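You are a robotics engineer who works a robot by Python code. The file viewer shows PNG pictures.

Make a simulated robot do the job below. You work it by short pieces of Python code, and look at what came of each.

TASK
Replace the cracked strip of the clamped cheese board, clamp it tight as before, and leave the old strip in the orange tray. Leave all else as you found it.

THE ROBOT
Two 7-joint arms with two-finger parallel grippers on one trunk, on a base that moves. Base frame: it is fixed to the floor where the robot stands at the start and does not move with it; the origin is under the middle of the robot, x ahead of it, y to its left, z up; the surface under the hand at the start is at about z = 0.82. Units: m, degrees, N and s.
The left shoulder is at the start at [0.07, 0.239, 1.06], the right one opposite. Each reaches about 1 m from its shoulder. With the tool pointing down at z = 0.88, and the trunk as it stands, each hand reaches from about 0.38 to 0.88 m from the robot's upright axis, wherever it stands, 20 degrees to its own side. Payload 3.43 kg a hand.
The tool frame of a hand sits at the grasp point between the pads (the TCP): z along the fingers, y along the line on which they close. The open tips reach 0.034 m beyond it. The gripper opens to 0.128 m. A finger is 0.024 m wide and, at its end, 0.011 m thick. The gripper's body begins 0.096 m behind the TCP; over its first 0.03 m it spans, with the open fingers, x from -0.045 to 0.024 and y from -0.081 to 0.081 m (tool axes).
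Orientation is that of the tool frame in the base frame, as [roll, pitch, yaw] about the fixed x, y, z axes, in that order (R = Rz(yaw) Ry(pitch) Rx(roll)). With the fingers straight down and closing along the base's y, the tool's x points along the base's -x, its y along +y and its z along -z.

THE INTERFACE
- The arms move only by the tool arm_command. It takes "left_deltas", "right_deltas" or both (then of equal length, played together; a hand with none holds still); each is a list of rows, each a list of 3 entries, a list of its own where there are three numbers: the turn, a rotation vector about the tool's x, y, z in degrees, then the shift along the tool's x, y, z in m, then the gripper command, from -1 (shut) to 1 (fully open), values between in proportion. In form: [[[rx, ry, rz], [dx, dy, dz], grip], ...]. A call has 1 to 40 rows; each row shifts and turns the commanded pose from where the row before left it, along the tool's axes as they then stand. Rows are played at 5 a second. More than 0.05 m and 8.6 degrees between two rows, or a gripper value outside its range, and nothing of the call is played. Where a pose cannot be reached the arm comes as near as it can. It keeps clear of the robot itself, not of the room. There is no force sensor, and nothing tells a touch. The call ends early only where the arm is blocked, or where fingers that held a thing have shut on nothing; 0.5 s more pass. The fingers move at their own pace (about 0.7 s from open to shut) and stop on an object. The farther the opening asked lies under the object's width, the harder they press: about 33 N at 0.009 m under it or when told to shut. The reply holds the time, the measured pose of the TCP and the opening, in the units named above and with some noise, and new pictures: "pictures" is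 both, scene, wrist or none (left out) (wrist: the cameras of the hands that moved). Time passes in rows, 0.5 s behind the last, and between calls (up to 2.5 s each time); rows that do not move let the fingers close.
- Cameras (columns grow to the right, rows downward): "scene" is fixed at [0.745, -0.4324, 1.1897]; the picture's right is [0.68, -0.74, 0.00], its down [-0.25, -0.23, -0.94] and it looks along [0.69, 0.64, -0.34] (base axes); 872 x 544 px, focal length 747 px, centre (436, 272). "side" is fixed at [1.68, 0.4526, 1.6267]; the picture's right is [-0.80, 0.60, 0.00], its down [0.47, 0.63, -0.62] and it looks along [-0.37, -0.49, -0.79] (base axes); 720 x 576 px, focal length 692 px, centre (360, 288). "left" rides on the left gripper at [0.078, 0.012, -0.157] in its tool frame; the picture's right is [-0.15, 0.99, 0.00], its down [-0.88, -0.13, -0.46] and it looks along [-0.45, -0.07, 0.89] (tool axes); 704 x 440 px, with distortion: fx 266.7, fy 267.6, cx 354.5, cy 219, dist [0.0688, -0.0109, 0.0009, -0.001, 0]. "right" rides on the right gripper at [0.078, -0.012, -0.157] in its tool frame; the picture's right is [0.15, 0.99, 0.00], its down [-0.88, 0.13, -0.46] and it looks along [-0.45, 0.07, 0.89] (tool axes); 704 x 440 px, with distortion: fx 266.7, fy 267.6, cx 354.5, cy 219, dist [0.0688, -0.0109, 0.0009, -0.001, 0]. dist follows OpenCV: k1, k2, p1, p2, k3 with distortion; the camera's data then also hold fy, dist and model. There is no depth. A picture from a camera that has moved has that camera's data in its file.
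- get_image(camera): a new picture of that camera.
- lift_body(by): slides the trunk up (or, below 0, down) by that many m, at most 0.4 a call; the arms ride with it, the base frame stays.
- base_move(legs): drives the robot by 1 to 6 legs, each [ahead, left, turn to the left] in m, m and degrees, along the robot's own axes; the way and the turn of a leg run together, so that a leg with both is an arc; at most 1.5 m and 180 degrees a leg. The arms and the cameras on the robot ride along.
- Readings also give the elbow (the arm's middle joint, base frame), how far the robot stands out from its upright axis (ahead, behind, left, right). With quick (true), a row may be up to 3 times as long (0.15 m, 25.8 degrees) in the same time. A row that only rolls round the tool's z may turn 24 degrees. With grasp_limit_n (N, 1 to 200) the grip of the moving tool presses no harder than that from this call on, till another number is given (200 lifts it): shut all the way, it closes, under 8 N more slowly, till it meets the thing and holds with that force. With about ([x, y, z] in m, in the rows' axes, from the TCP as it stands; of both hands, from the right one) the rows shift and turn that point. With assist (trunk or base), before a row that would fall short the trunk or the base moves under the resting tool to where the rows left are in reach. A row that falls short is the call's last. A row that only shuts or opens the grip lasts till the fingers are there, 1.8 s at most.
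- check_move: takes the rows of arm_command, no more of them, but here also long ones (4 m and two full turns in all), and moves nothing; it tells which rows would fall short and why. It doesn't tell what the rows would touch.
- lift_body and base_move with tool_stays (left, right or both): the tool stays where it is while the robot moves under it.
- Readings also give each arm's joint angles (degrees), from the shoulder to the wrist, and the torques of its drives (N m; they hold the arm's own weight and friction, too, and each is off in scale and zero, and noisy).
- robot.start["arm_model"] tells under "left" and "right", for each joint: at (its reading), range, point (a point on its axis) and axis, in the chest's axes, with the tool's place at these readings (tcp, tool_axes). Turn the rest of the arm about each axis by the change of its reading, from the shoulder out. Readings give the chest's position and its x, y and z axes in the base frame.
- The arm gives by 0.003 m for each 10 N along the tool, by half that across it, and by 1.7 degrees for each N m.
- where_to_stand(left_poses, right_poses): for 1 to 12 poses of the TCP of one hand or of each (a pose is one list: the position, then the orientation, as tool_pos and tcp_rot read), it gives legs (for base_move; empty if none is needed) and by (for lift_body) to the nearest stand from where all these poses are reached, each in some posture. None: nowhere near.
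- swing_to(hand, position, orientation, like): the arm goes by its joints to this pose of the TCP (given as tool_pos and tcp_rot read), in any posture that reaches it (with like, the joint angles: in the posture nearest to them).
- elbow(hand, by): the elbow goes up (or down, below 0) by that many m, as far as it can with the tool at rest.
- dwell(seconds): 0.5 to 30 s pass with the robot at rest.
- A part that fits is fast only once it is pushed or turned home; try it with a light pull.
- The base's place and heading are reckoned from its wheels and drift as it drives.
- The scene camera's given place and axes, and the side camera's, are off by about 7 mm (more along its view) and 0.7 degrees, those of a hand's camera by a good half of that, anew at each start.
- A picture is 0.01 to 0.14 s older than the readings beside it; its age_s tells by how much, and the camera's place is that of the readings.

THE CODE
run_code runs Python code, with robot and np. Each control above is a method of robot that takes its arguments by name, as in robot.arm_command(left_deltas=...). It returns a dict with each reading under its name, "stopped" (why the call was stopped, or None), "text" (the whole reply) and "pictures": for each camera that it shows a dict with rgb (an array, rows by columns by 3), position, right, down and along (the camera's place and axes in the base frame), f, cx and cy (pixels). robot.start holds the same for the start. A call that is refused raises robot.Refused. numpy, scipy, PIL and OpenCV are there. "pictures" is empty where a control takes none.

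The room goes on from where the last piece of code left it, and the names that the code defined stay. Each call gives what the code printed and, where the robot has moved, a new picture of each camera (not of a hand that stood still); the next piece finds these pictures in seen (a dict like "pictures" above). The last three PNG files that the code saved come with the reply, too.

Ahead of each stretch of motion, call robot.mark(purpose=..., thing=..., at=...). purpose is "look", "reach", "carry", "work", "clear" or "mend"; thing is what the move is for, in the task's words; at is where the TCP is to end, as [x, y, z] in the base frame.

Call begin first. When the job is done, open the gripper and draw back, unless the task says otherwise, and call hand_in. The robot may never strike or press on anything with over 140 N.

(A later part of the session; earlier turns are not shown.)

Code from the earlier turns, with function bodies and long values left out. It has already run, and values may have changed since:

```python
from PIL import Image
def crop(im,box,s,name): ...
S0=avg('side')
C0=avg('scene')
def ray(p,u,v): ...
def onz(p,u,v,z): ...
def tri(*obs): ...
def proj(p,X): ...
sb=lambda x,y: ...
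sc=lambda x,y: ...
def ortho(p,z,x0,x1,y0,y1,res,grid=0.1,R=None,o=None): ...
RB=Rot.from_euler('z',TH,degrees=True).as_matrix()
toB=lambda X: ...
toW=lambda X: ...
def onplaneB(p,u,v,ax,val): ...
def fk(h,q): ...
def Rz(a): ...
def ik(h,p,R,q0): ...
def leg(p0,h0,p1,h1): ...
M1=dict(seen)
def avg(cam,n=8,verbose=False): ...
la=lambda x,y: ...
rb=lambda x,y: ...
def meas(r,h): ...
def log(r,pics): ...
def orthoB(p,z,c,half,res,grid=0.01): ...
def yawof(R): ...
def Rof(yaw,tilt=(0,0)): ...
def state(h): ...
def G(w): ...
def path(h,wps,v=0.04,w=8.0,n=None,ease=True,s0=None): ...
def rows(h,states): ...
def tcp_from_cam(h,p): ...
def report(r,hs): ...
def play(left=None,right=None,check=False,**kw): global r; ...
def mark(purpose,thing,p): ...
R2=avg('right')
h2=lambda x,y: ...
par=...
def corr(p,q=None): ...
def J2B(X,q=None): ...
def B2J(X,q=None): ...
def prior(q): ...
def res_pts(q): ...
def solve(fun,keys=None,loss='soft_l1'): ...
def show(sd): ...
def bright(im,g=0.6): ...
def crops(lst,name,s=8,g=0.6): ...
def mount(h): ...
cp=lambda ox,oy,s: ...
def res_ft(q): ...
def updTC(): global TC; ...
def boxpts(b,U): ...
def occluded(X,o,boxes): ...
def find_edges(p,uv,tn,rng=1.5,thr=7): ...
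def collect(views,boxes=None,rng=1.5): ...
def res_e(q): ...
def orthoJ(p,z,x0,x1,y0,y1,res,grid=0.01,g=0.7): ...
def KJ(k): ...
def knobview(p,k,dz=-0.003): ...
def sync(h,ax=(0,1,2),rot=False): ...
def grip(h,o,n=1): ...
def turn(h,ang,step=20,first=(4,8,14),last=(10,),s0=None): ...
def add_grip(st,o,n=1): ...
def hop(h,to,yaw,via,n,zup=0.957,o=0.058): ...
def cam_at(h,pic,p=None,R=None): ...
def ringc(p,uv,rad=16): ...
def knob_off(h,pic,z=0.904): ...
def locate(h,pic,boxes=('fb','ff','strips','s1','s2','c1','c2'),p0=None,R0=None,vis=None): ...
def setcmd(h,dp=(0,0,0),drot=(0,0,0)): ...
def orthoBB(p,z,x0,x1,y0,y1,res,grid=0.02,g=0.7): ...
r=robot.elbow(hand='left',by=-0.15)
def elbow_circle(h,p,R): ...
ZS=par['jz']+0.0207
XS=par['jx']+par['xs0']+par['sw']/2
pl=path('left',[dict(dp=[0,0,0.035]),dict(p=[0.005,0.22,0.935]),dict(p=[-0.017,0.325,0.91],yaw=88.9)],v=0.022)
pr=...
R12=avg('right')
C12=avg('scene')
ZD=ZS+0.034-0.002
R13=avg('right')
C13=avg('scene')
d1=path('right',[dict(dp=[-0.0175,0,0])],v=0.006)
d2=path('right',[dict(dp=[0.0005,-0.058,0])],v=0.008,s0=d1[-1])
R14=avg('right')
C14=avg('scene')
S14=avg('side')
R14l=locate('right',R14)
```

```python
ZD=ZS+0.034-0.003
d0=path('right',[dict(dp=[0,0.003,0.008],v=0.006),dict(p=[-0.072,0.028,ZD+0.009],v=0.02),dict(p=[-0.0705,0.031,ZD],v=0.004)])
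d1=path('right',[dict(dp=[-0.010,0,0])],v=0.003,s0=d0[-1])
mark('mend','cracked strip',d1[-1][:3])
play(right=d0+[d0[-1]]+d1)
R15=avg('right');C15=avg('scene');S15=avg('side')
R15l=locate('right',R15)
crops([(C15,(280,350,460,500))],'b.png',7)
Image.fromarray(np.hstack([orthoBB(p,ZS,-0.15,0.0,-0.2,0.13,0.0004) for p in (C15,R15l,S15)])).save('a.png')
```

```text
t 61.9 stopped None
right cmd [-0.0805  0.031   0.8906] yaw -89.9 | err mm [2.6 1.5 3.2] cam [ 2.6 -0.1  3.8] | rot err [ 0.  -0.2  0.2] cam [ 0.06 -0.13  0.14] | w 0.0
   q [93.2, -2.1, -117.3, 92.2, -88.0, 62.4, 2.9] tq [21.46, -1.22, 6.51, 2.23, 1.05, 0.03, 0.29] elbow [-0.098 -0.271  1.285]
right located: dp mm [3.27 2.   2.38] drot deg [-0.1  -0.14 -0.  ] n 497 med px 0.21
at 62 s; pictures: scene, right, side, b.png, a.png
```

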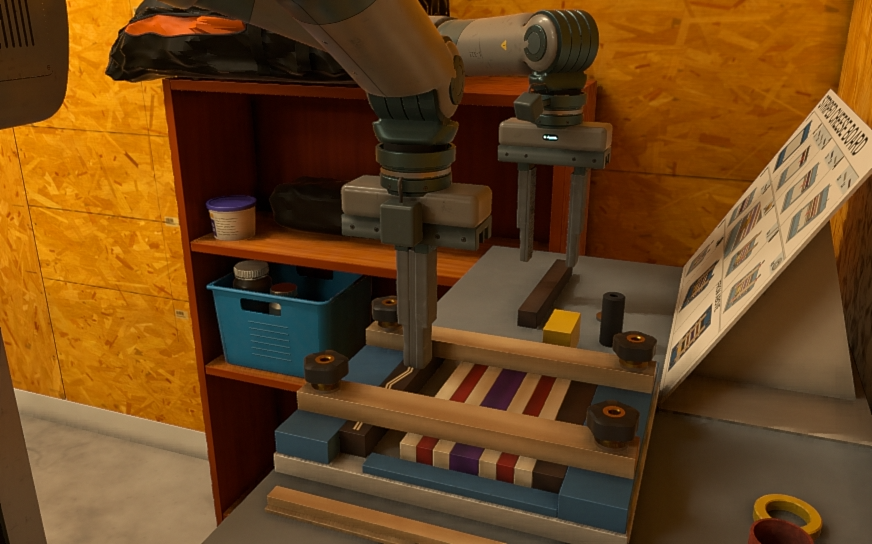

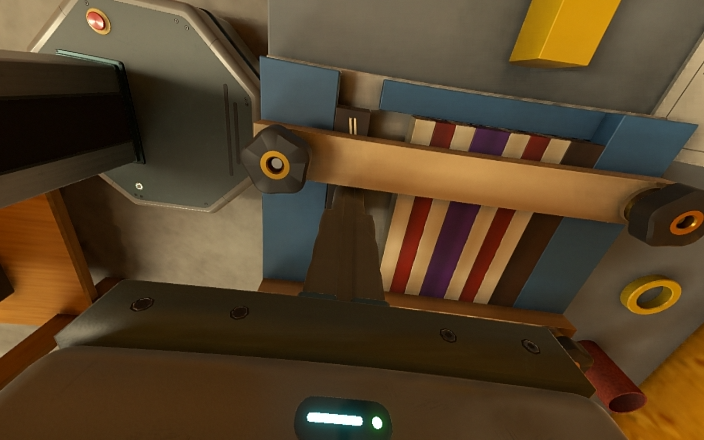

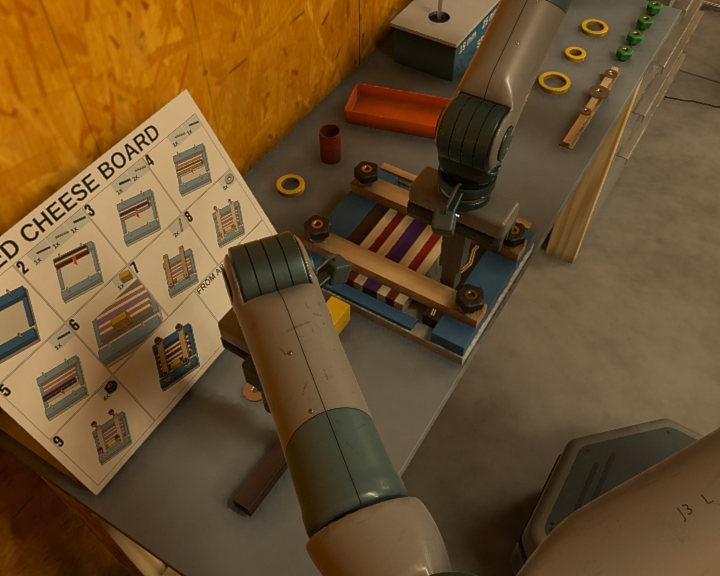

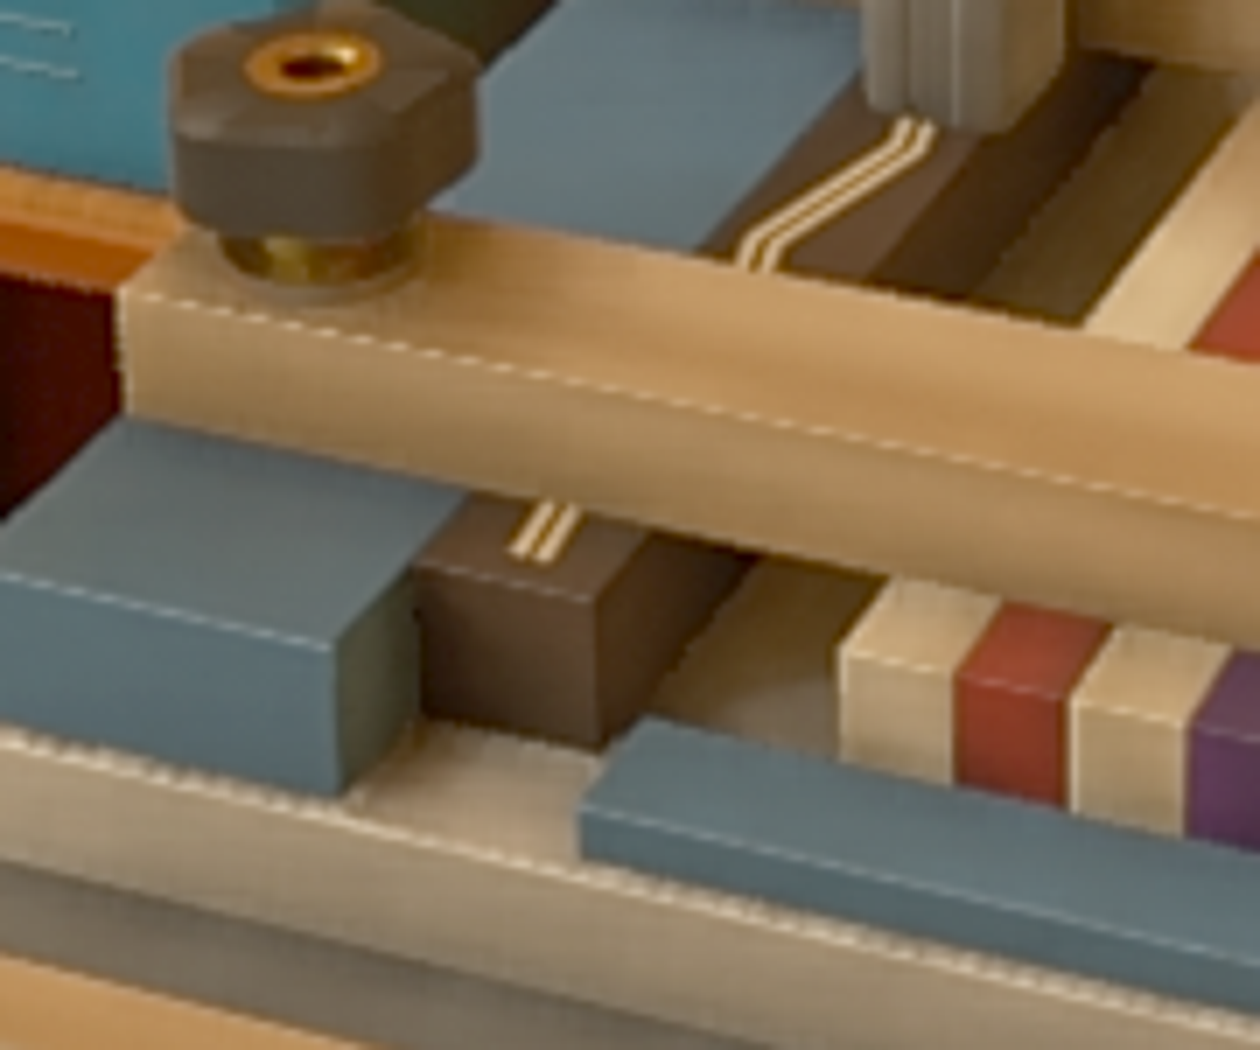

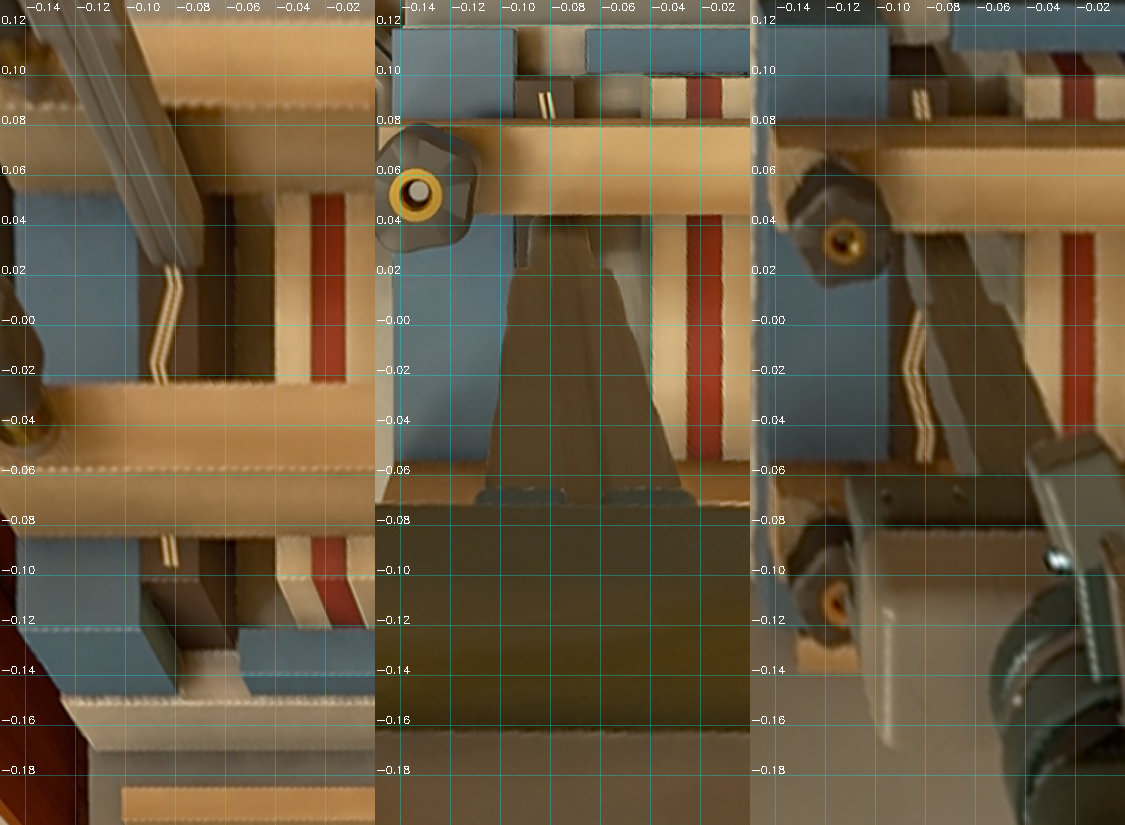

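```python
d2=path('right',[dict(dp=[0.0032,-0.008,0]),dict(dp=[0.0003,-0.059,0])],v=0.006)
mark('work','cracked strip',d2[-1][:3])
play(right=d2)
R16=avg('right');C16=avg('scene');S16=avg('side')
R16l=locate('right',R16)
Image.fromarray(np.hstack([orthoBB(p,ZS,-0.15,0.0,-0.2,0.13,0.0004) for p in (C16,R16l,S16)])).save('a.png')
print('rail top',toB(tri((corr(C0),*sc(55,724)),(corr(S0),*sb(1180,374)),(corr(R2),*h2(889,311)))[0]))
```

```text
t 64.9 stopped None
right cmd [-0.077  -0.036   0.8906] yaw -89.9 | err mm [0.8 3.3 3. ] cam [0.6 3.  3.6] | rot err [0.2 0.  0.4] cam [0.2  0.04 0.2 ] | w 0.0
   q [94.3, 6.1, -118.9, 99.9, -90.7, 60.9, 2.6] tq [22.89, 1.56, 5.76, 0.69, 0.36, 0.63, 0.09] elbow [-0.1   -0.331  1.294]
right located: dp mm [-0.03  4.17  2.07] drot deg [ 0.05 -0.11  0.1 ] n 435 med px 0.19
rail top [-0.1241 -0.1677  0.8316]
at 65 s; pictures: scene, right, side, a.png
```

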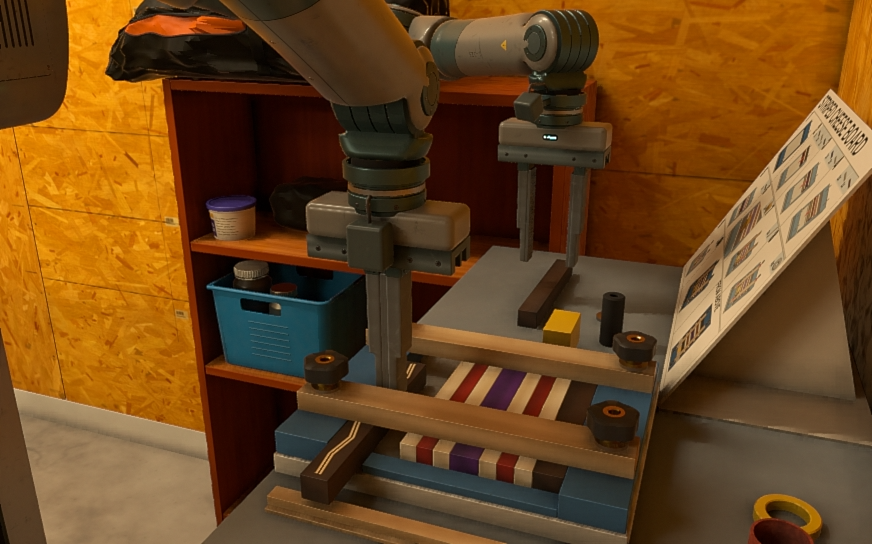

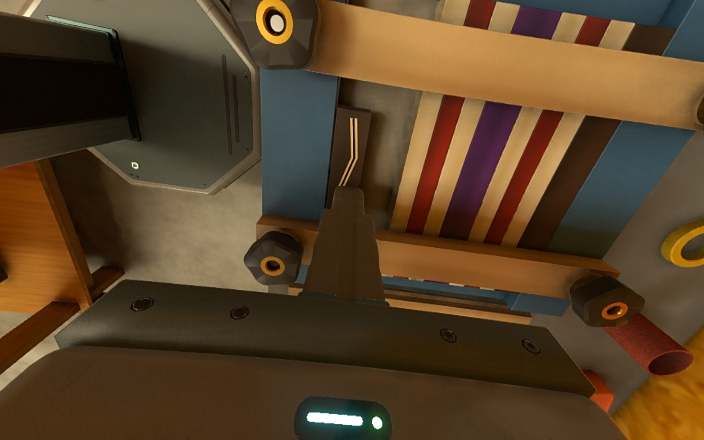

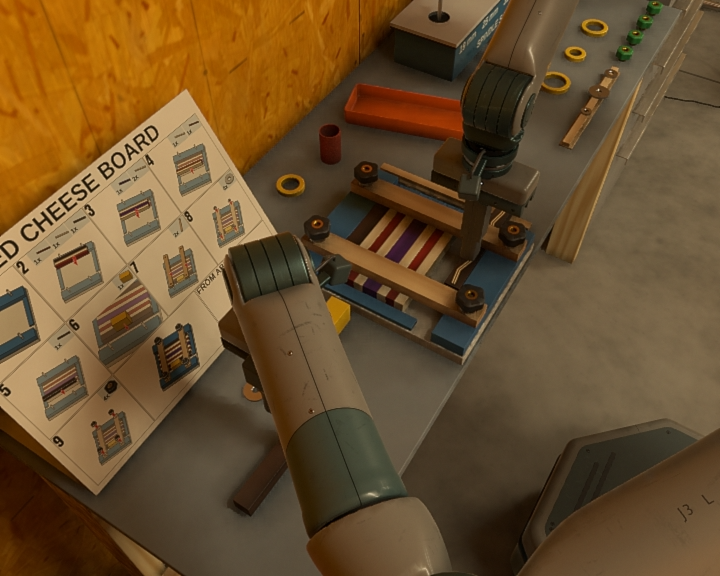

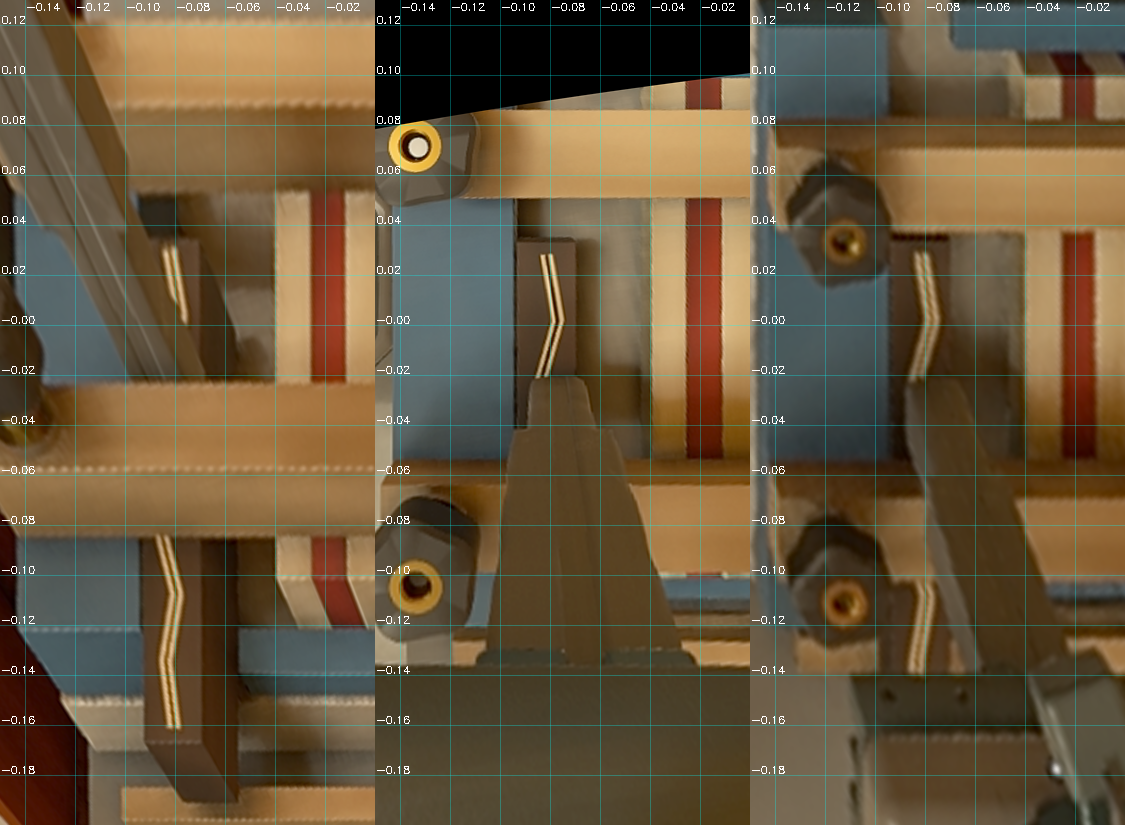

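```python
setcmd('right',(0,1.0,0.2),(0,0,0.15))
GP=np.array([-0.0807,-0.146,0.8755])
pr=path('right',[dict(dp=[0,0.001,0.014],v=0.012),dict(p=[-0.076,-0.042,0.928]),dict(p=[-0.078,-0.10,0.936]),dict(p=[GP[0],GP[1]+0.002,0.912],o=0.046),dict(p=GP,yaw=-89.7,v=0.014)],v=0.025)
mark('reach','cracked strip',GP)
play(right=pr)
R17=avg('right');C17=avg('scene')
R17l=locate('right',R17)
Image.fromarray(np.hstack([orthoBB(p,ZS,-0.15,0.0,-0.2,0.13,0.0004) for p in (C17,R17l)])).save('a.png')
```

```text
t 67.4 stopped None
right cmd [-0.0807 -0.146   0.8755] yaw -89.7 | err mm [-0.5 -2.3 -0.9] cam [ 1.  -2.3 -1. ] | rot err [ 0.1  0.1 -0.3] cam [ 0.17 -0.02 -0.37] | w 0.0463
   q [95.0, 19.5, -124.0, 109.6, -97.2, 57.8, 1.0] tq [24.55, -0.79, 8.22, 1.55, 0.25, -0.01, 0.18] elbow [-0.114 -0.434  1.295]
right located: dp mm [-0.62 -0.56 -0.51] drot deg [-0.36  0.12 -0.6 ] n 204 med px 0.22
at 67 s; pictures: scene, right, side, a.png
```

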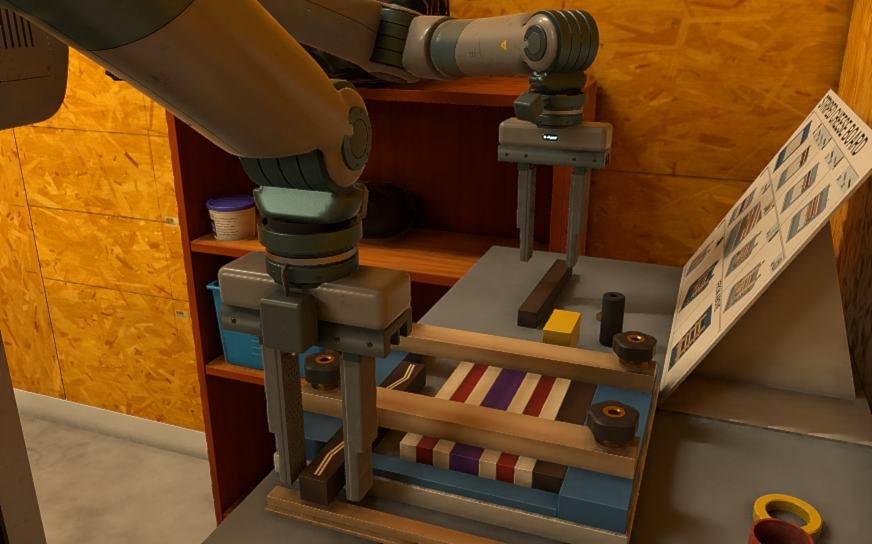

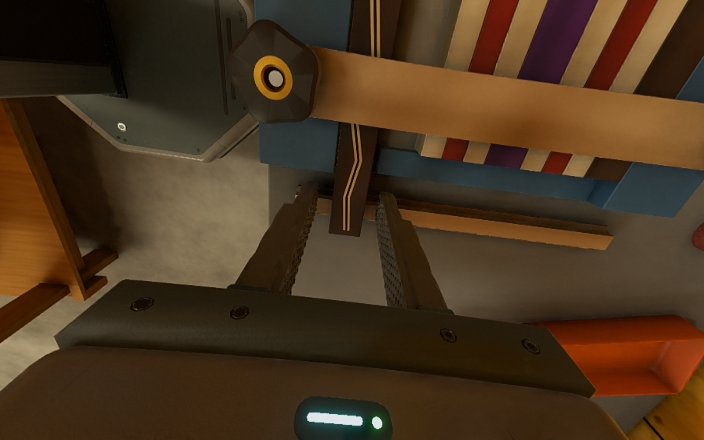

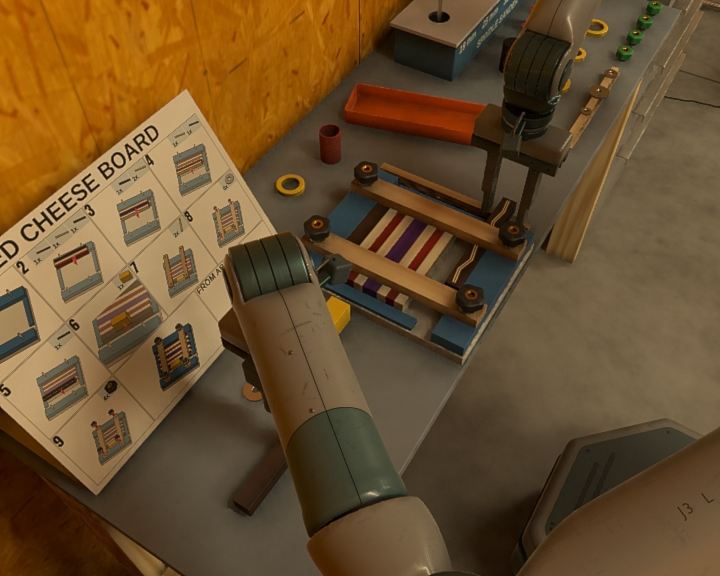

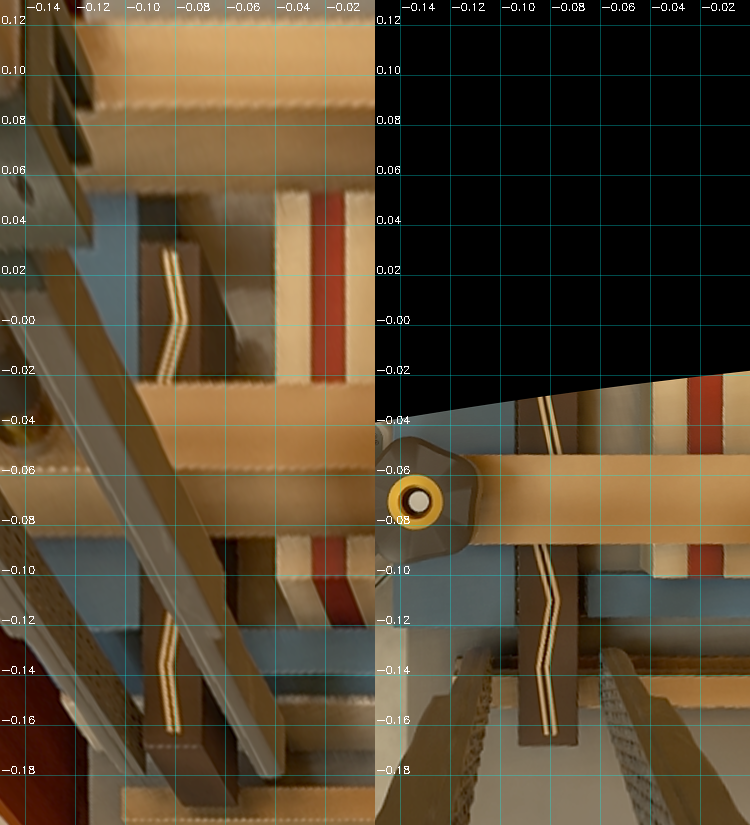

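```python
setcmd('right',(-0.2,-1.5,-0.5),(0,0.05,-0.4))
g=add_grip(path('right',[dict(p=[-0.0807,-0.1465,0.875],yaw=-89.7,o=0.034)],n=1),0)
d=path('right',[dict(p=[-0.0797,-0.18,0.875],v=0.012),dict(p=[-0.079,-0.317,0.875])],v=0.022,s0=g[-1])
mark('work','cracked strip',d[-1][:3])
play(right=g+d)
R18=avg('right');C18=avg('scene')
Image.fromarray(np.hstack([orthoBB(p,ZS,-0.15,0.0,-0.36,0.0,0.0004) for p in (C18,cam_at('right',R18))])).save('a.png')
```

```text
t 70.7 stopped None
right cmd [-0.079 -0.317  0.875] yaw -89.7 | err mm [-0.3 -1.1 -0.1] cam [ 0.7 -0.2 -0.7] | rot err [ 0.   -0.05  0.4 ] cam [0.03 0.03 0.27] | w 0.023
   q [93.4, 43.2, -123.2, 114.7, -101.7, 61.0, -16.7] tq [22.51, -0.73, 7.7, 2.17, 0.46, 0.13, 0.2] elbow [-0.196 -0.59   1.284]
at 71 s; pictures: scene, right, side, a.png
```

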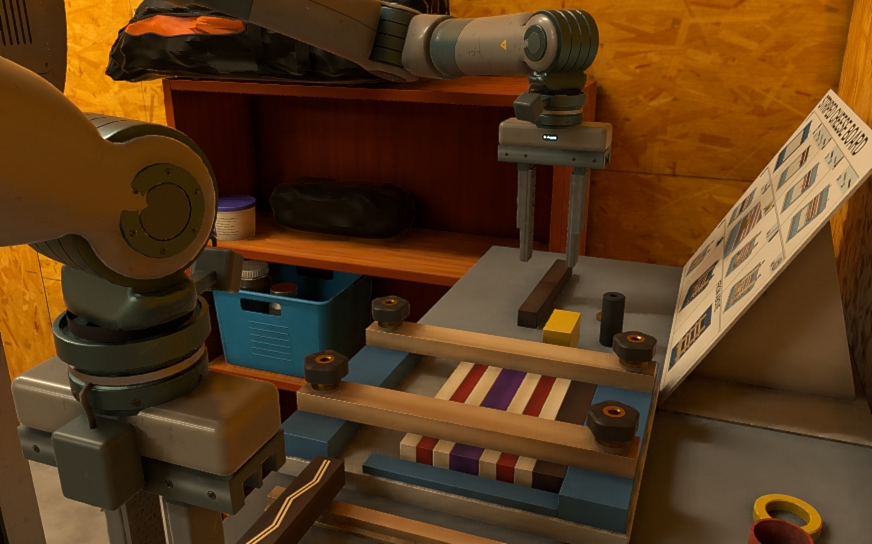

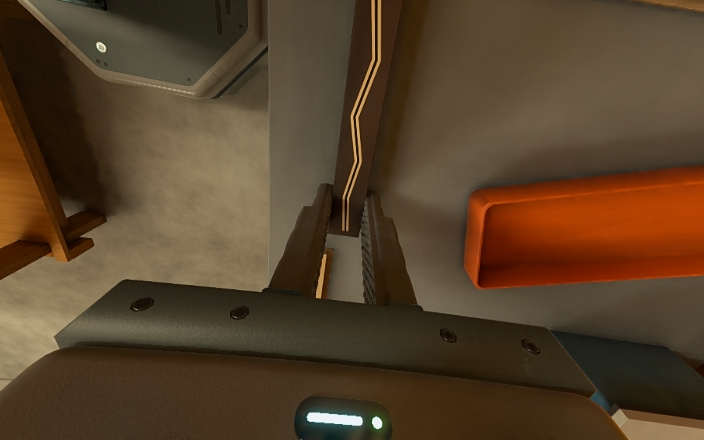

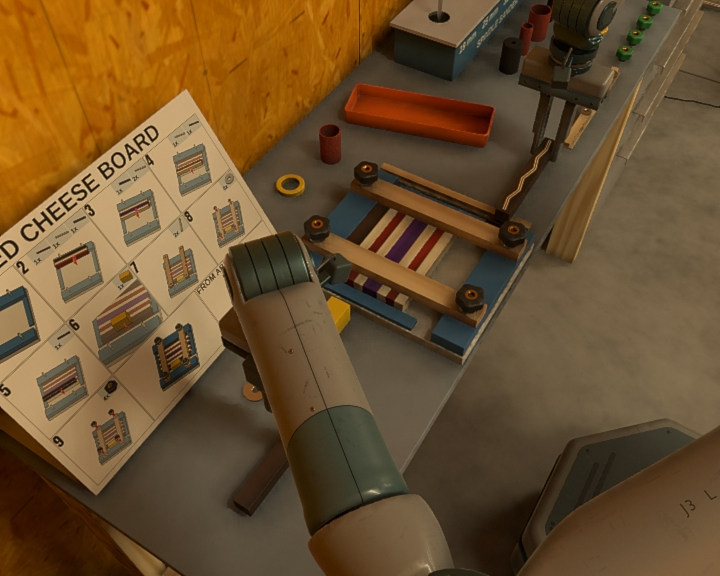

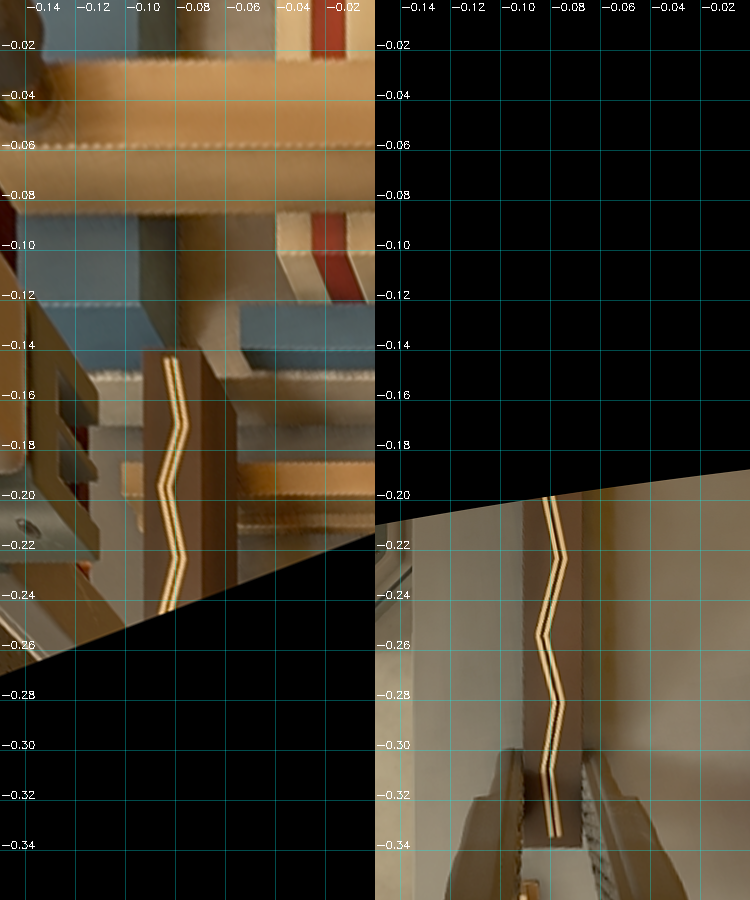

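```python
TP=np.array([0.078,-0.3266,0.861])
pr=path('right',[dict(p=[-0.068,-0.325,0.905],yaw=-95),dict(p=[0.01,-0.33,0.92],yaw=-132),dict(p=[TP[0]-0.002,TP[1],0.90],yaw=-163.5),dict(p=TP+[0,0,0.01],yaw=-164.5,v=0.016),dict(p=TP,v=0.006)],v=0.022,w=7)
mark('carry','cracked strip',TP)
play(right=pr)
R19=avg('right');S19=avg('side')
crops([(S19,(330,50,520,170))],'a.png',6)
```

```text
t 74.5 stopped None
right cmd [ 0.078  -0.3266  0.861 ] yaw -164.5 | err mm [ 0.8 -0.2  0.4] cam [-1.1  0.2  1.2] | rot err [ 0.32 -0.07  0.3 ] cam [ 0.19 -0.03  0.27] | w 0.023
   q [89.1, 33.1, -117.9, 81.2, -86.2, 61.5, 31.6] tq [26.79, 0.16, 8.29, 0.77, 0.3, -0.11, 0.28] elbow [-0.153 -0.526  1.257]
at 75 s; pictures: scene, right, side, a.png
```

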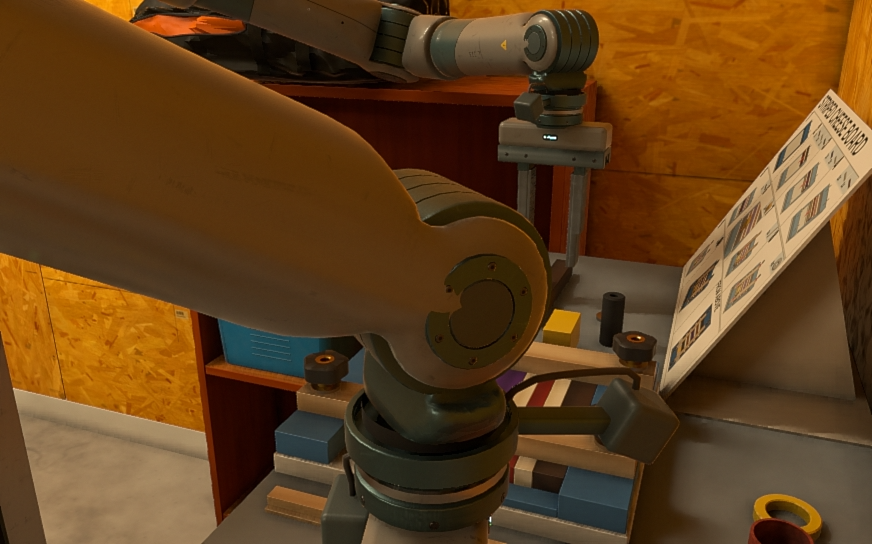

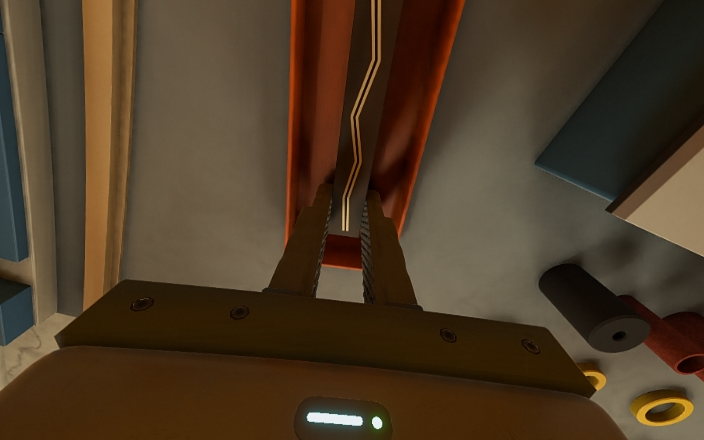

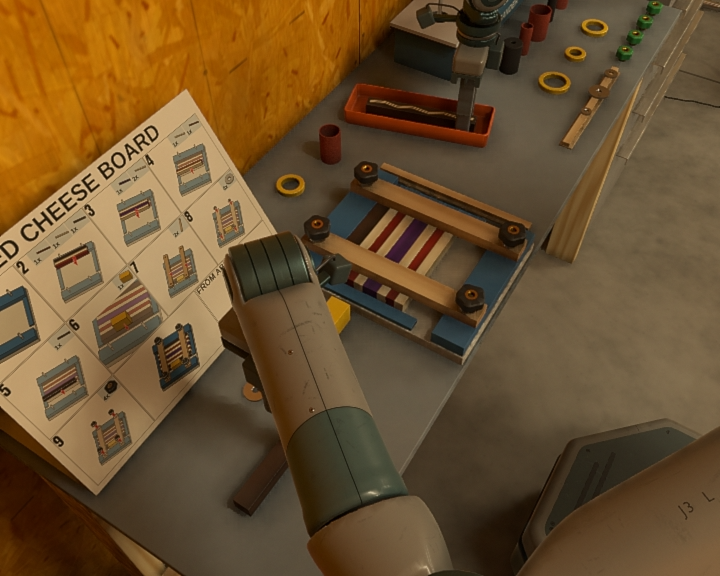

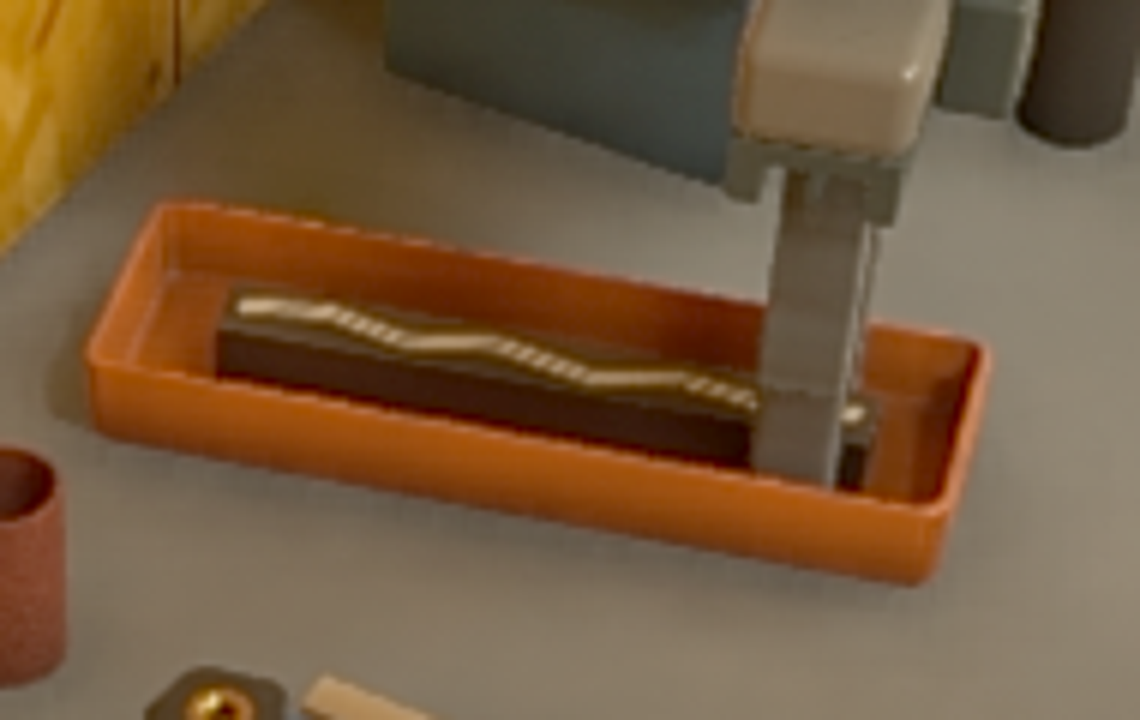

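```python
g=add_grip(path('right',[dict(dp=[0,0,-0.001])],n=1),0.038)
pr=path('right',[dict(dp=[0,0,0.05],v=0.02),dict(p=[0.0,-0.315,0.965],yaw=-100,o=0.058),dict(p=[-0.19,-0.28,0.975],yaw=50)],s0=g[-1],w=8.3)
mark('clear','cracked strip',pr[-1][:3])
play(right=g+pr)
print(r['stands out'],toB(r['left_elbow']),toB(r['robot x, y, heading']))
p=dict(M1['left']);p['cam']='left';p=corr(p)
def yz_line(p,u,v):
    o,d=ray(p,u,v); return toB(o),d@RB
def cross(a,b):
    (o1,d1),(o2,d2)=a,b; t=np.linalg.solve(np.stack([d1[1:],-d2[1:]],1),(o2-o1)[1:]); return o1+t[0]*d1,o2+t[1]*d2
print('shelf top edge',cross(yz_line(p,560+700/6,180+565/6),yz_line(corr(C0),450,92)))
print('bag corner',toB(tri((p,560+735/6,180+745/6),(corr(C0),405,80))[0]))
C20=avg('scene');S20=avg('side');L20=avg('left')
crops([(C20,(150,0,480,140)),(C0,(150,0,480,140))],'a.png',4)
Image.fromarray(orthoBB(cam_at('left',L20),0.8415,-0.06,0.04,0.2,0.46,0.0003,0.01)).save('b.png')
```

```text
t 81.8 stopped None
right cmd [-0.19  -0.28   0.975] yaw 50.0 | err mm [ 0.6 -0.4 -1.5] cam [ 1.3 -1.3 -1. ] | rot err [-0.05 -0.27  0.1 ] cam [-0.07 -0.33  0.07] | w 0.058
   q [103.7, 44.2, -120.9, 138.8, -100.1, 68.7, -136.0] tq [18.87, -2.58, 6.86, 1.54, 0.42, 0.1, 0.12] elbow [-0.203 -0.596  1.339]
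[0.646, 0.299, 0.665, 0.599] [-0.31    0.5025  1.1309] [ -0.599   -0.0788 -68.6   ]
shelf top edge (array([-0.3582,  0.5716,  1.0558]), array([-0.2405,  0.5716,  1.0558]))
bag corner [-0.3292  0.6054  1.0706]
at 82 s; pictures: scene, right, side, a.png, b.png
```

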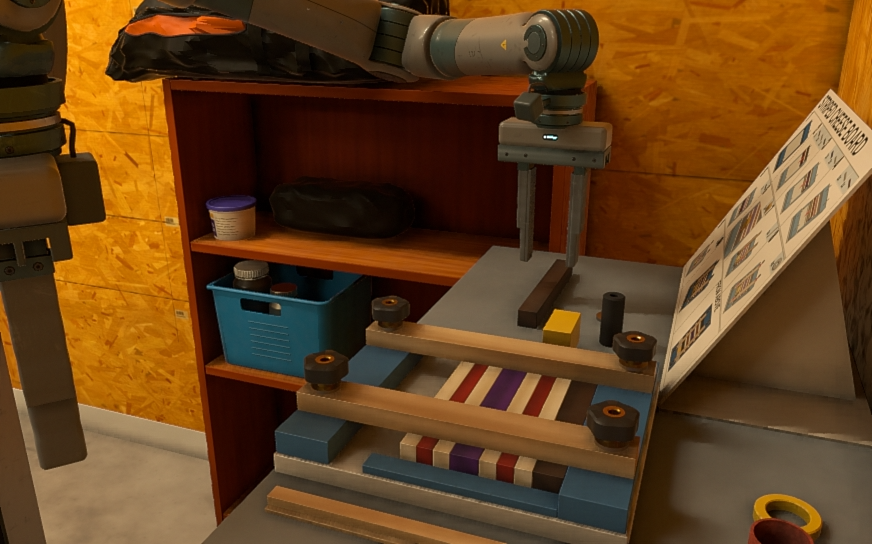

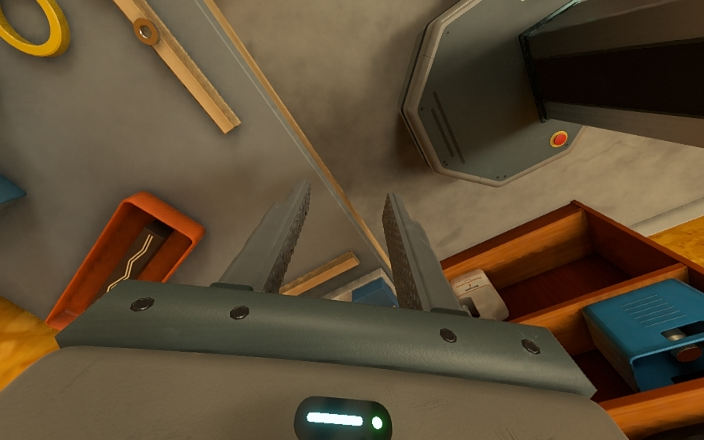

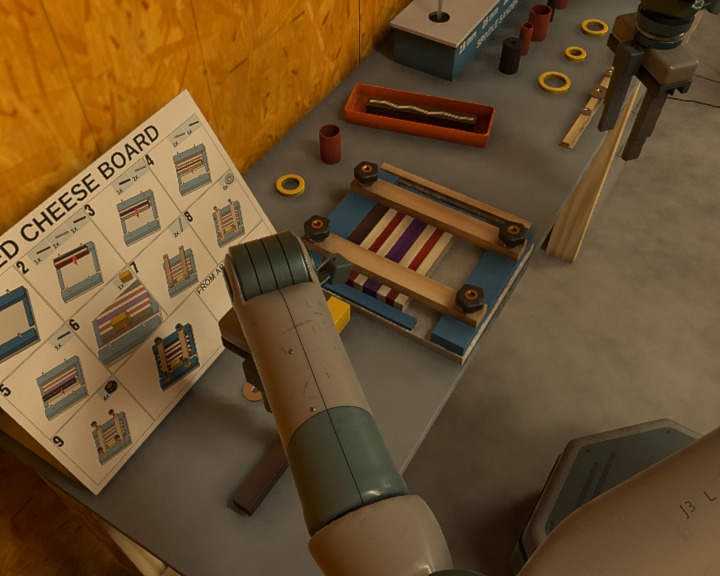

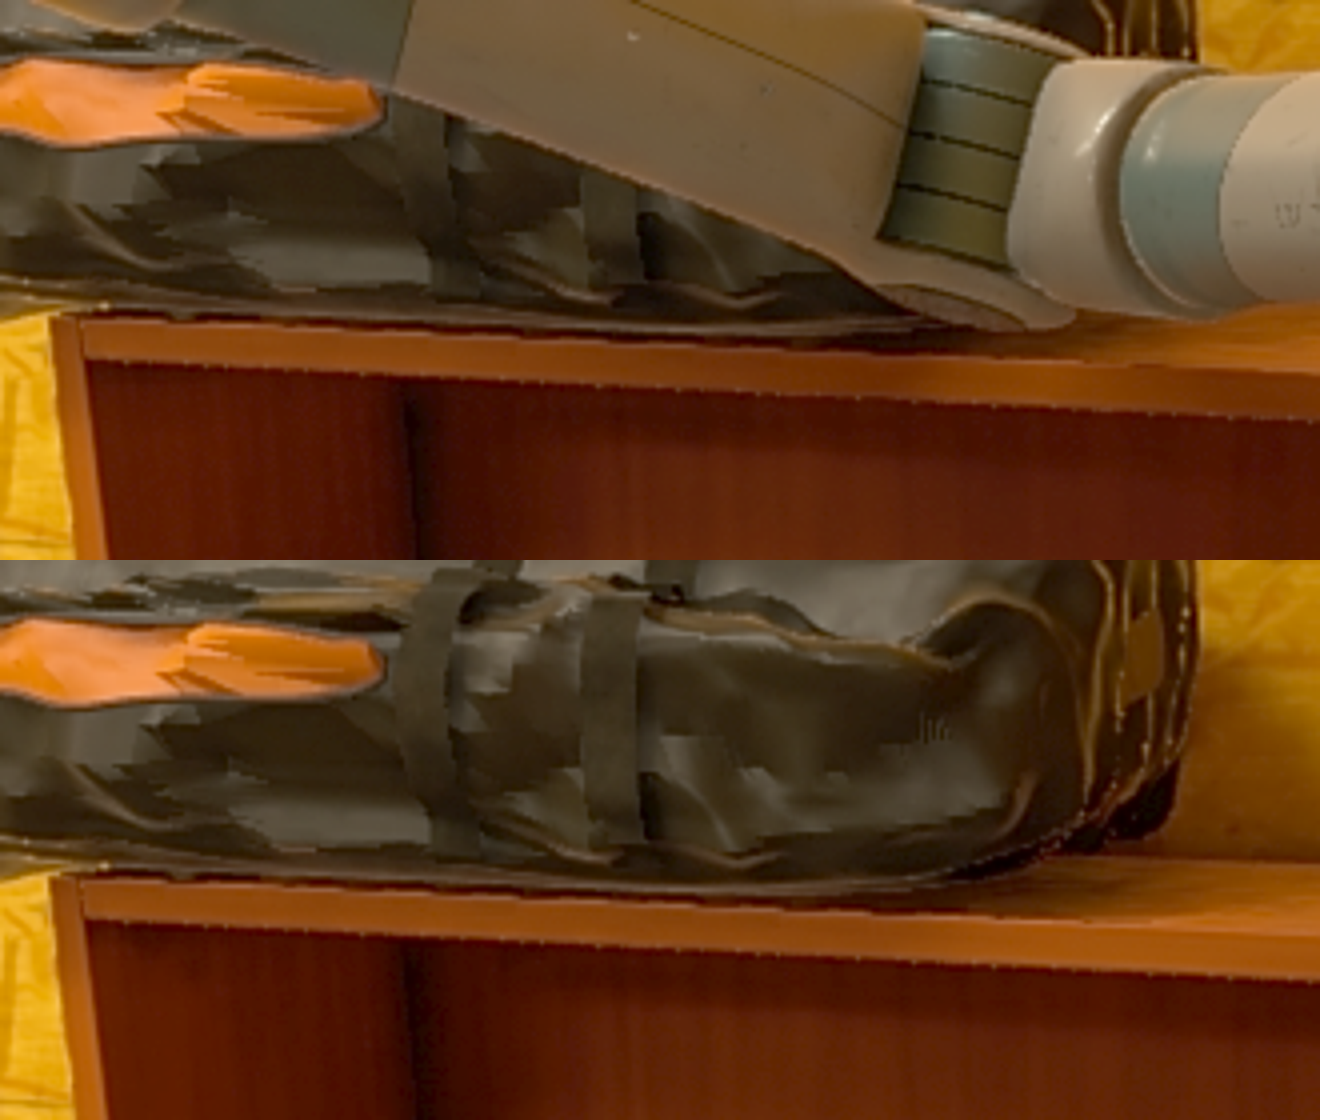

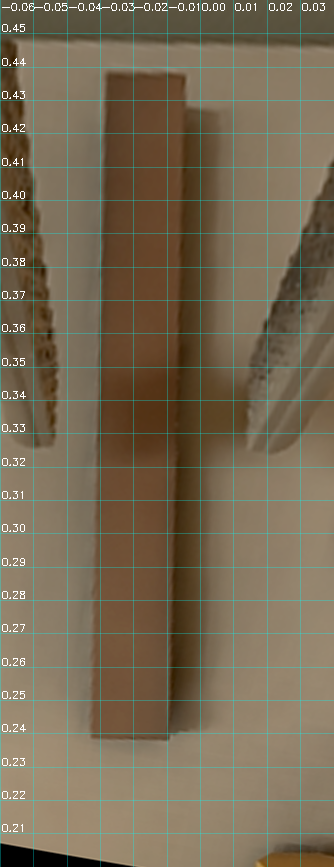

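```python
st=np.array([-0.595,-0.16,1.277])
for h,p,yaw in [('right',[.1215,-.069,.919],18),('right',[.1215,-.069,.96],18)]:
    q,e=ik(h,np.array(p)-st,Rof(yaw),np.array([87.9, 3.9, -108.3, 59.2, -82.6, 72.9, -143.2])); print(q.round(),e,fk(h,q)[2][3]+st)
mark('reach','new strip',[-0.016,0.405,0.857])
r=robot.base_move(legs=[[0.0,-0.08,0]],tool_stays='both'); print(r['text']); report(r,['left','right'])
L21=avg('left');C21=avg('scene');R21=avg('right')
Image.fromarray(np.hstack([orthoBB(p,0.8415,-0.06,0.1,0.18,0.46,0.0003,0.01) for p in (L20,L21,cam_at('left',L21))])).save('b.png')
```

```text
[  85.   -9. -107.   41.  -81.   76. -148.] 0.0005324756375935102 [-0.114  -0.299   1.2327]
[  88.   -8. -106.   44.  -80.   78. -147.] 0.00040906762488468473 [-0.11   -0.3074  1.259 ]
time: 84.5
left_tool_pos: [1.5064, 0.0841, 0.9103]
left_tcp_rot: [-179.7, -0.2, -159.6]
left_gripper_width: 0.0477
left_joint angles: [50.8, 61.3, -53.8, 93.8, -107.5, 91.2, -64.7]
left_joint torques: [20.58, 12.01, 9.62, 2.71, 0.0, -0.05, -0.16]
left_elbow: [1.5016, 0.4262, 1.1499]
right_tool_pos: [0.88, 0.0218, 0.974]
right_tcp_rot: [-179.9, -0.1, 161.4]
right_gripper_width: 0.058
right_joint angles: [101.2, 31.1, -116.5, 135.9, -98.6, 68.9, -125.7]
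right_joint torques: [20.54, -1.35, 6.92, 1.5, 0.36, 0.0, 0.17]
right_elbow: [0.6039, -0.1285, 1.3365]
trunk travel left (down, up): [-0.758, 0.182]
robot x, y, heading: [0.8465, 0.4453, -68.3]
stands out: [0.645, 0.299, 0.685, 0.515]
chest position: [0.8489, 0.4436, 1.2782]
chest axes: [[0.3662, -0.9305, -0.0037], [0.9305, 0.3662, -0.0009], [0.0022, -0.0031, 1.0]]
t 84.5 stopped None
left cmd [-0.017  0.325  0.91 ] yaw 88.9 | err mm [-2.3 -1.2  0.3] cam [-1.1 -1.2  0. ] | rot err [-0.21 -0.3   0.1 ] cam [-0.34 -0.2   0.21] | w 0.0477
   q [50.8, 61.3, -53.8, 93.8, -107.5, 91.2, -64.7] tq [20.58, 12.01, 9.62, 2.71, 0.0, -0.05, -0.16] elbow [-0.34   0.444  1.15 ]
right cmd [-0.19  -0.28   0.975] yaw 50.0 | err mm [ 0.1 -2.2 -1. ] cam [ 0.4 -1.4  0.4] | rot err [-0.14 -0.06  0.  ] cam [-0.01 -0.17  0.  ] | w 0.058
   q [101.2, 31.1, -116.5, 135.9, -98.6, 68.9, -125.7] tq [20.54, -1.35, 6.92, 1.5, 0.36, 0.0, 0.17] elbow [-0.151 -0.594  1.336]
at 84 s; pictures: scene, side, b.png
```

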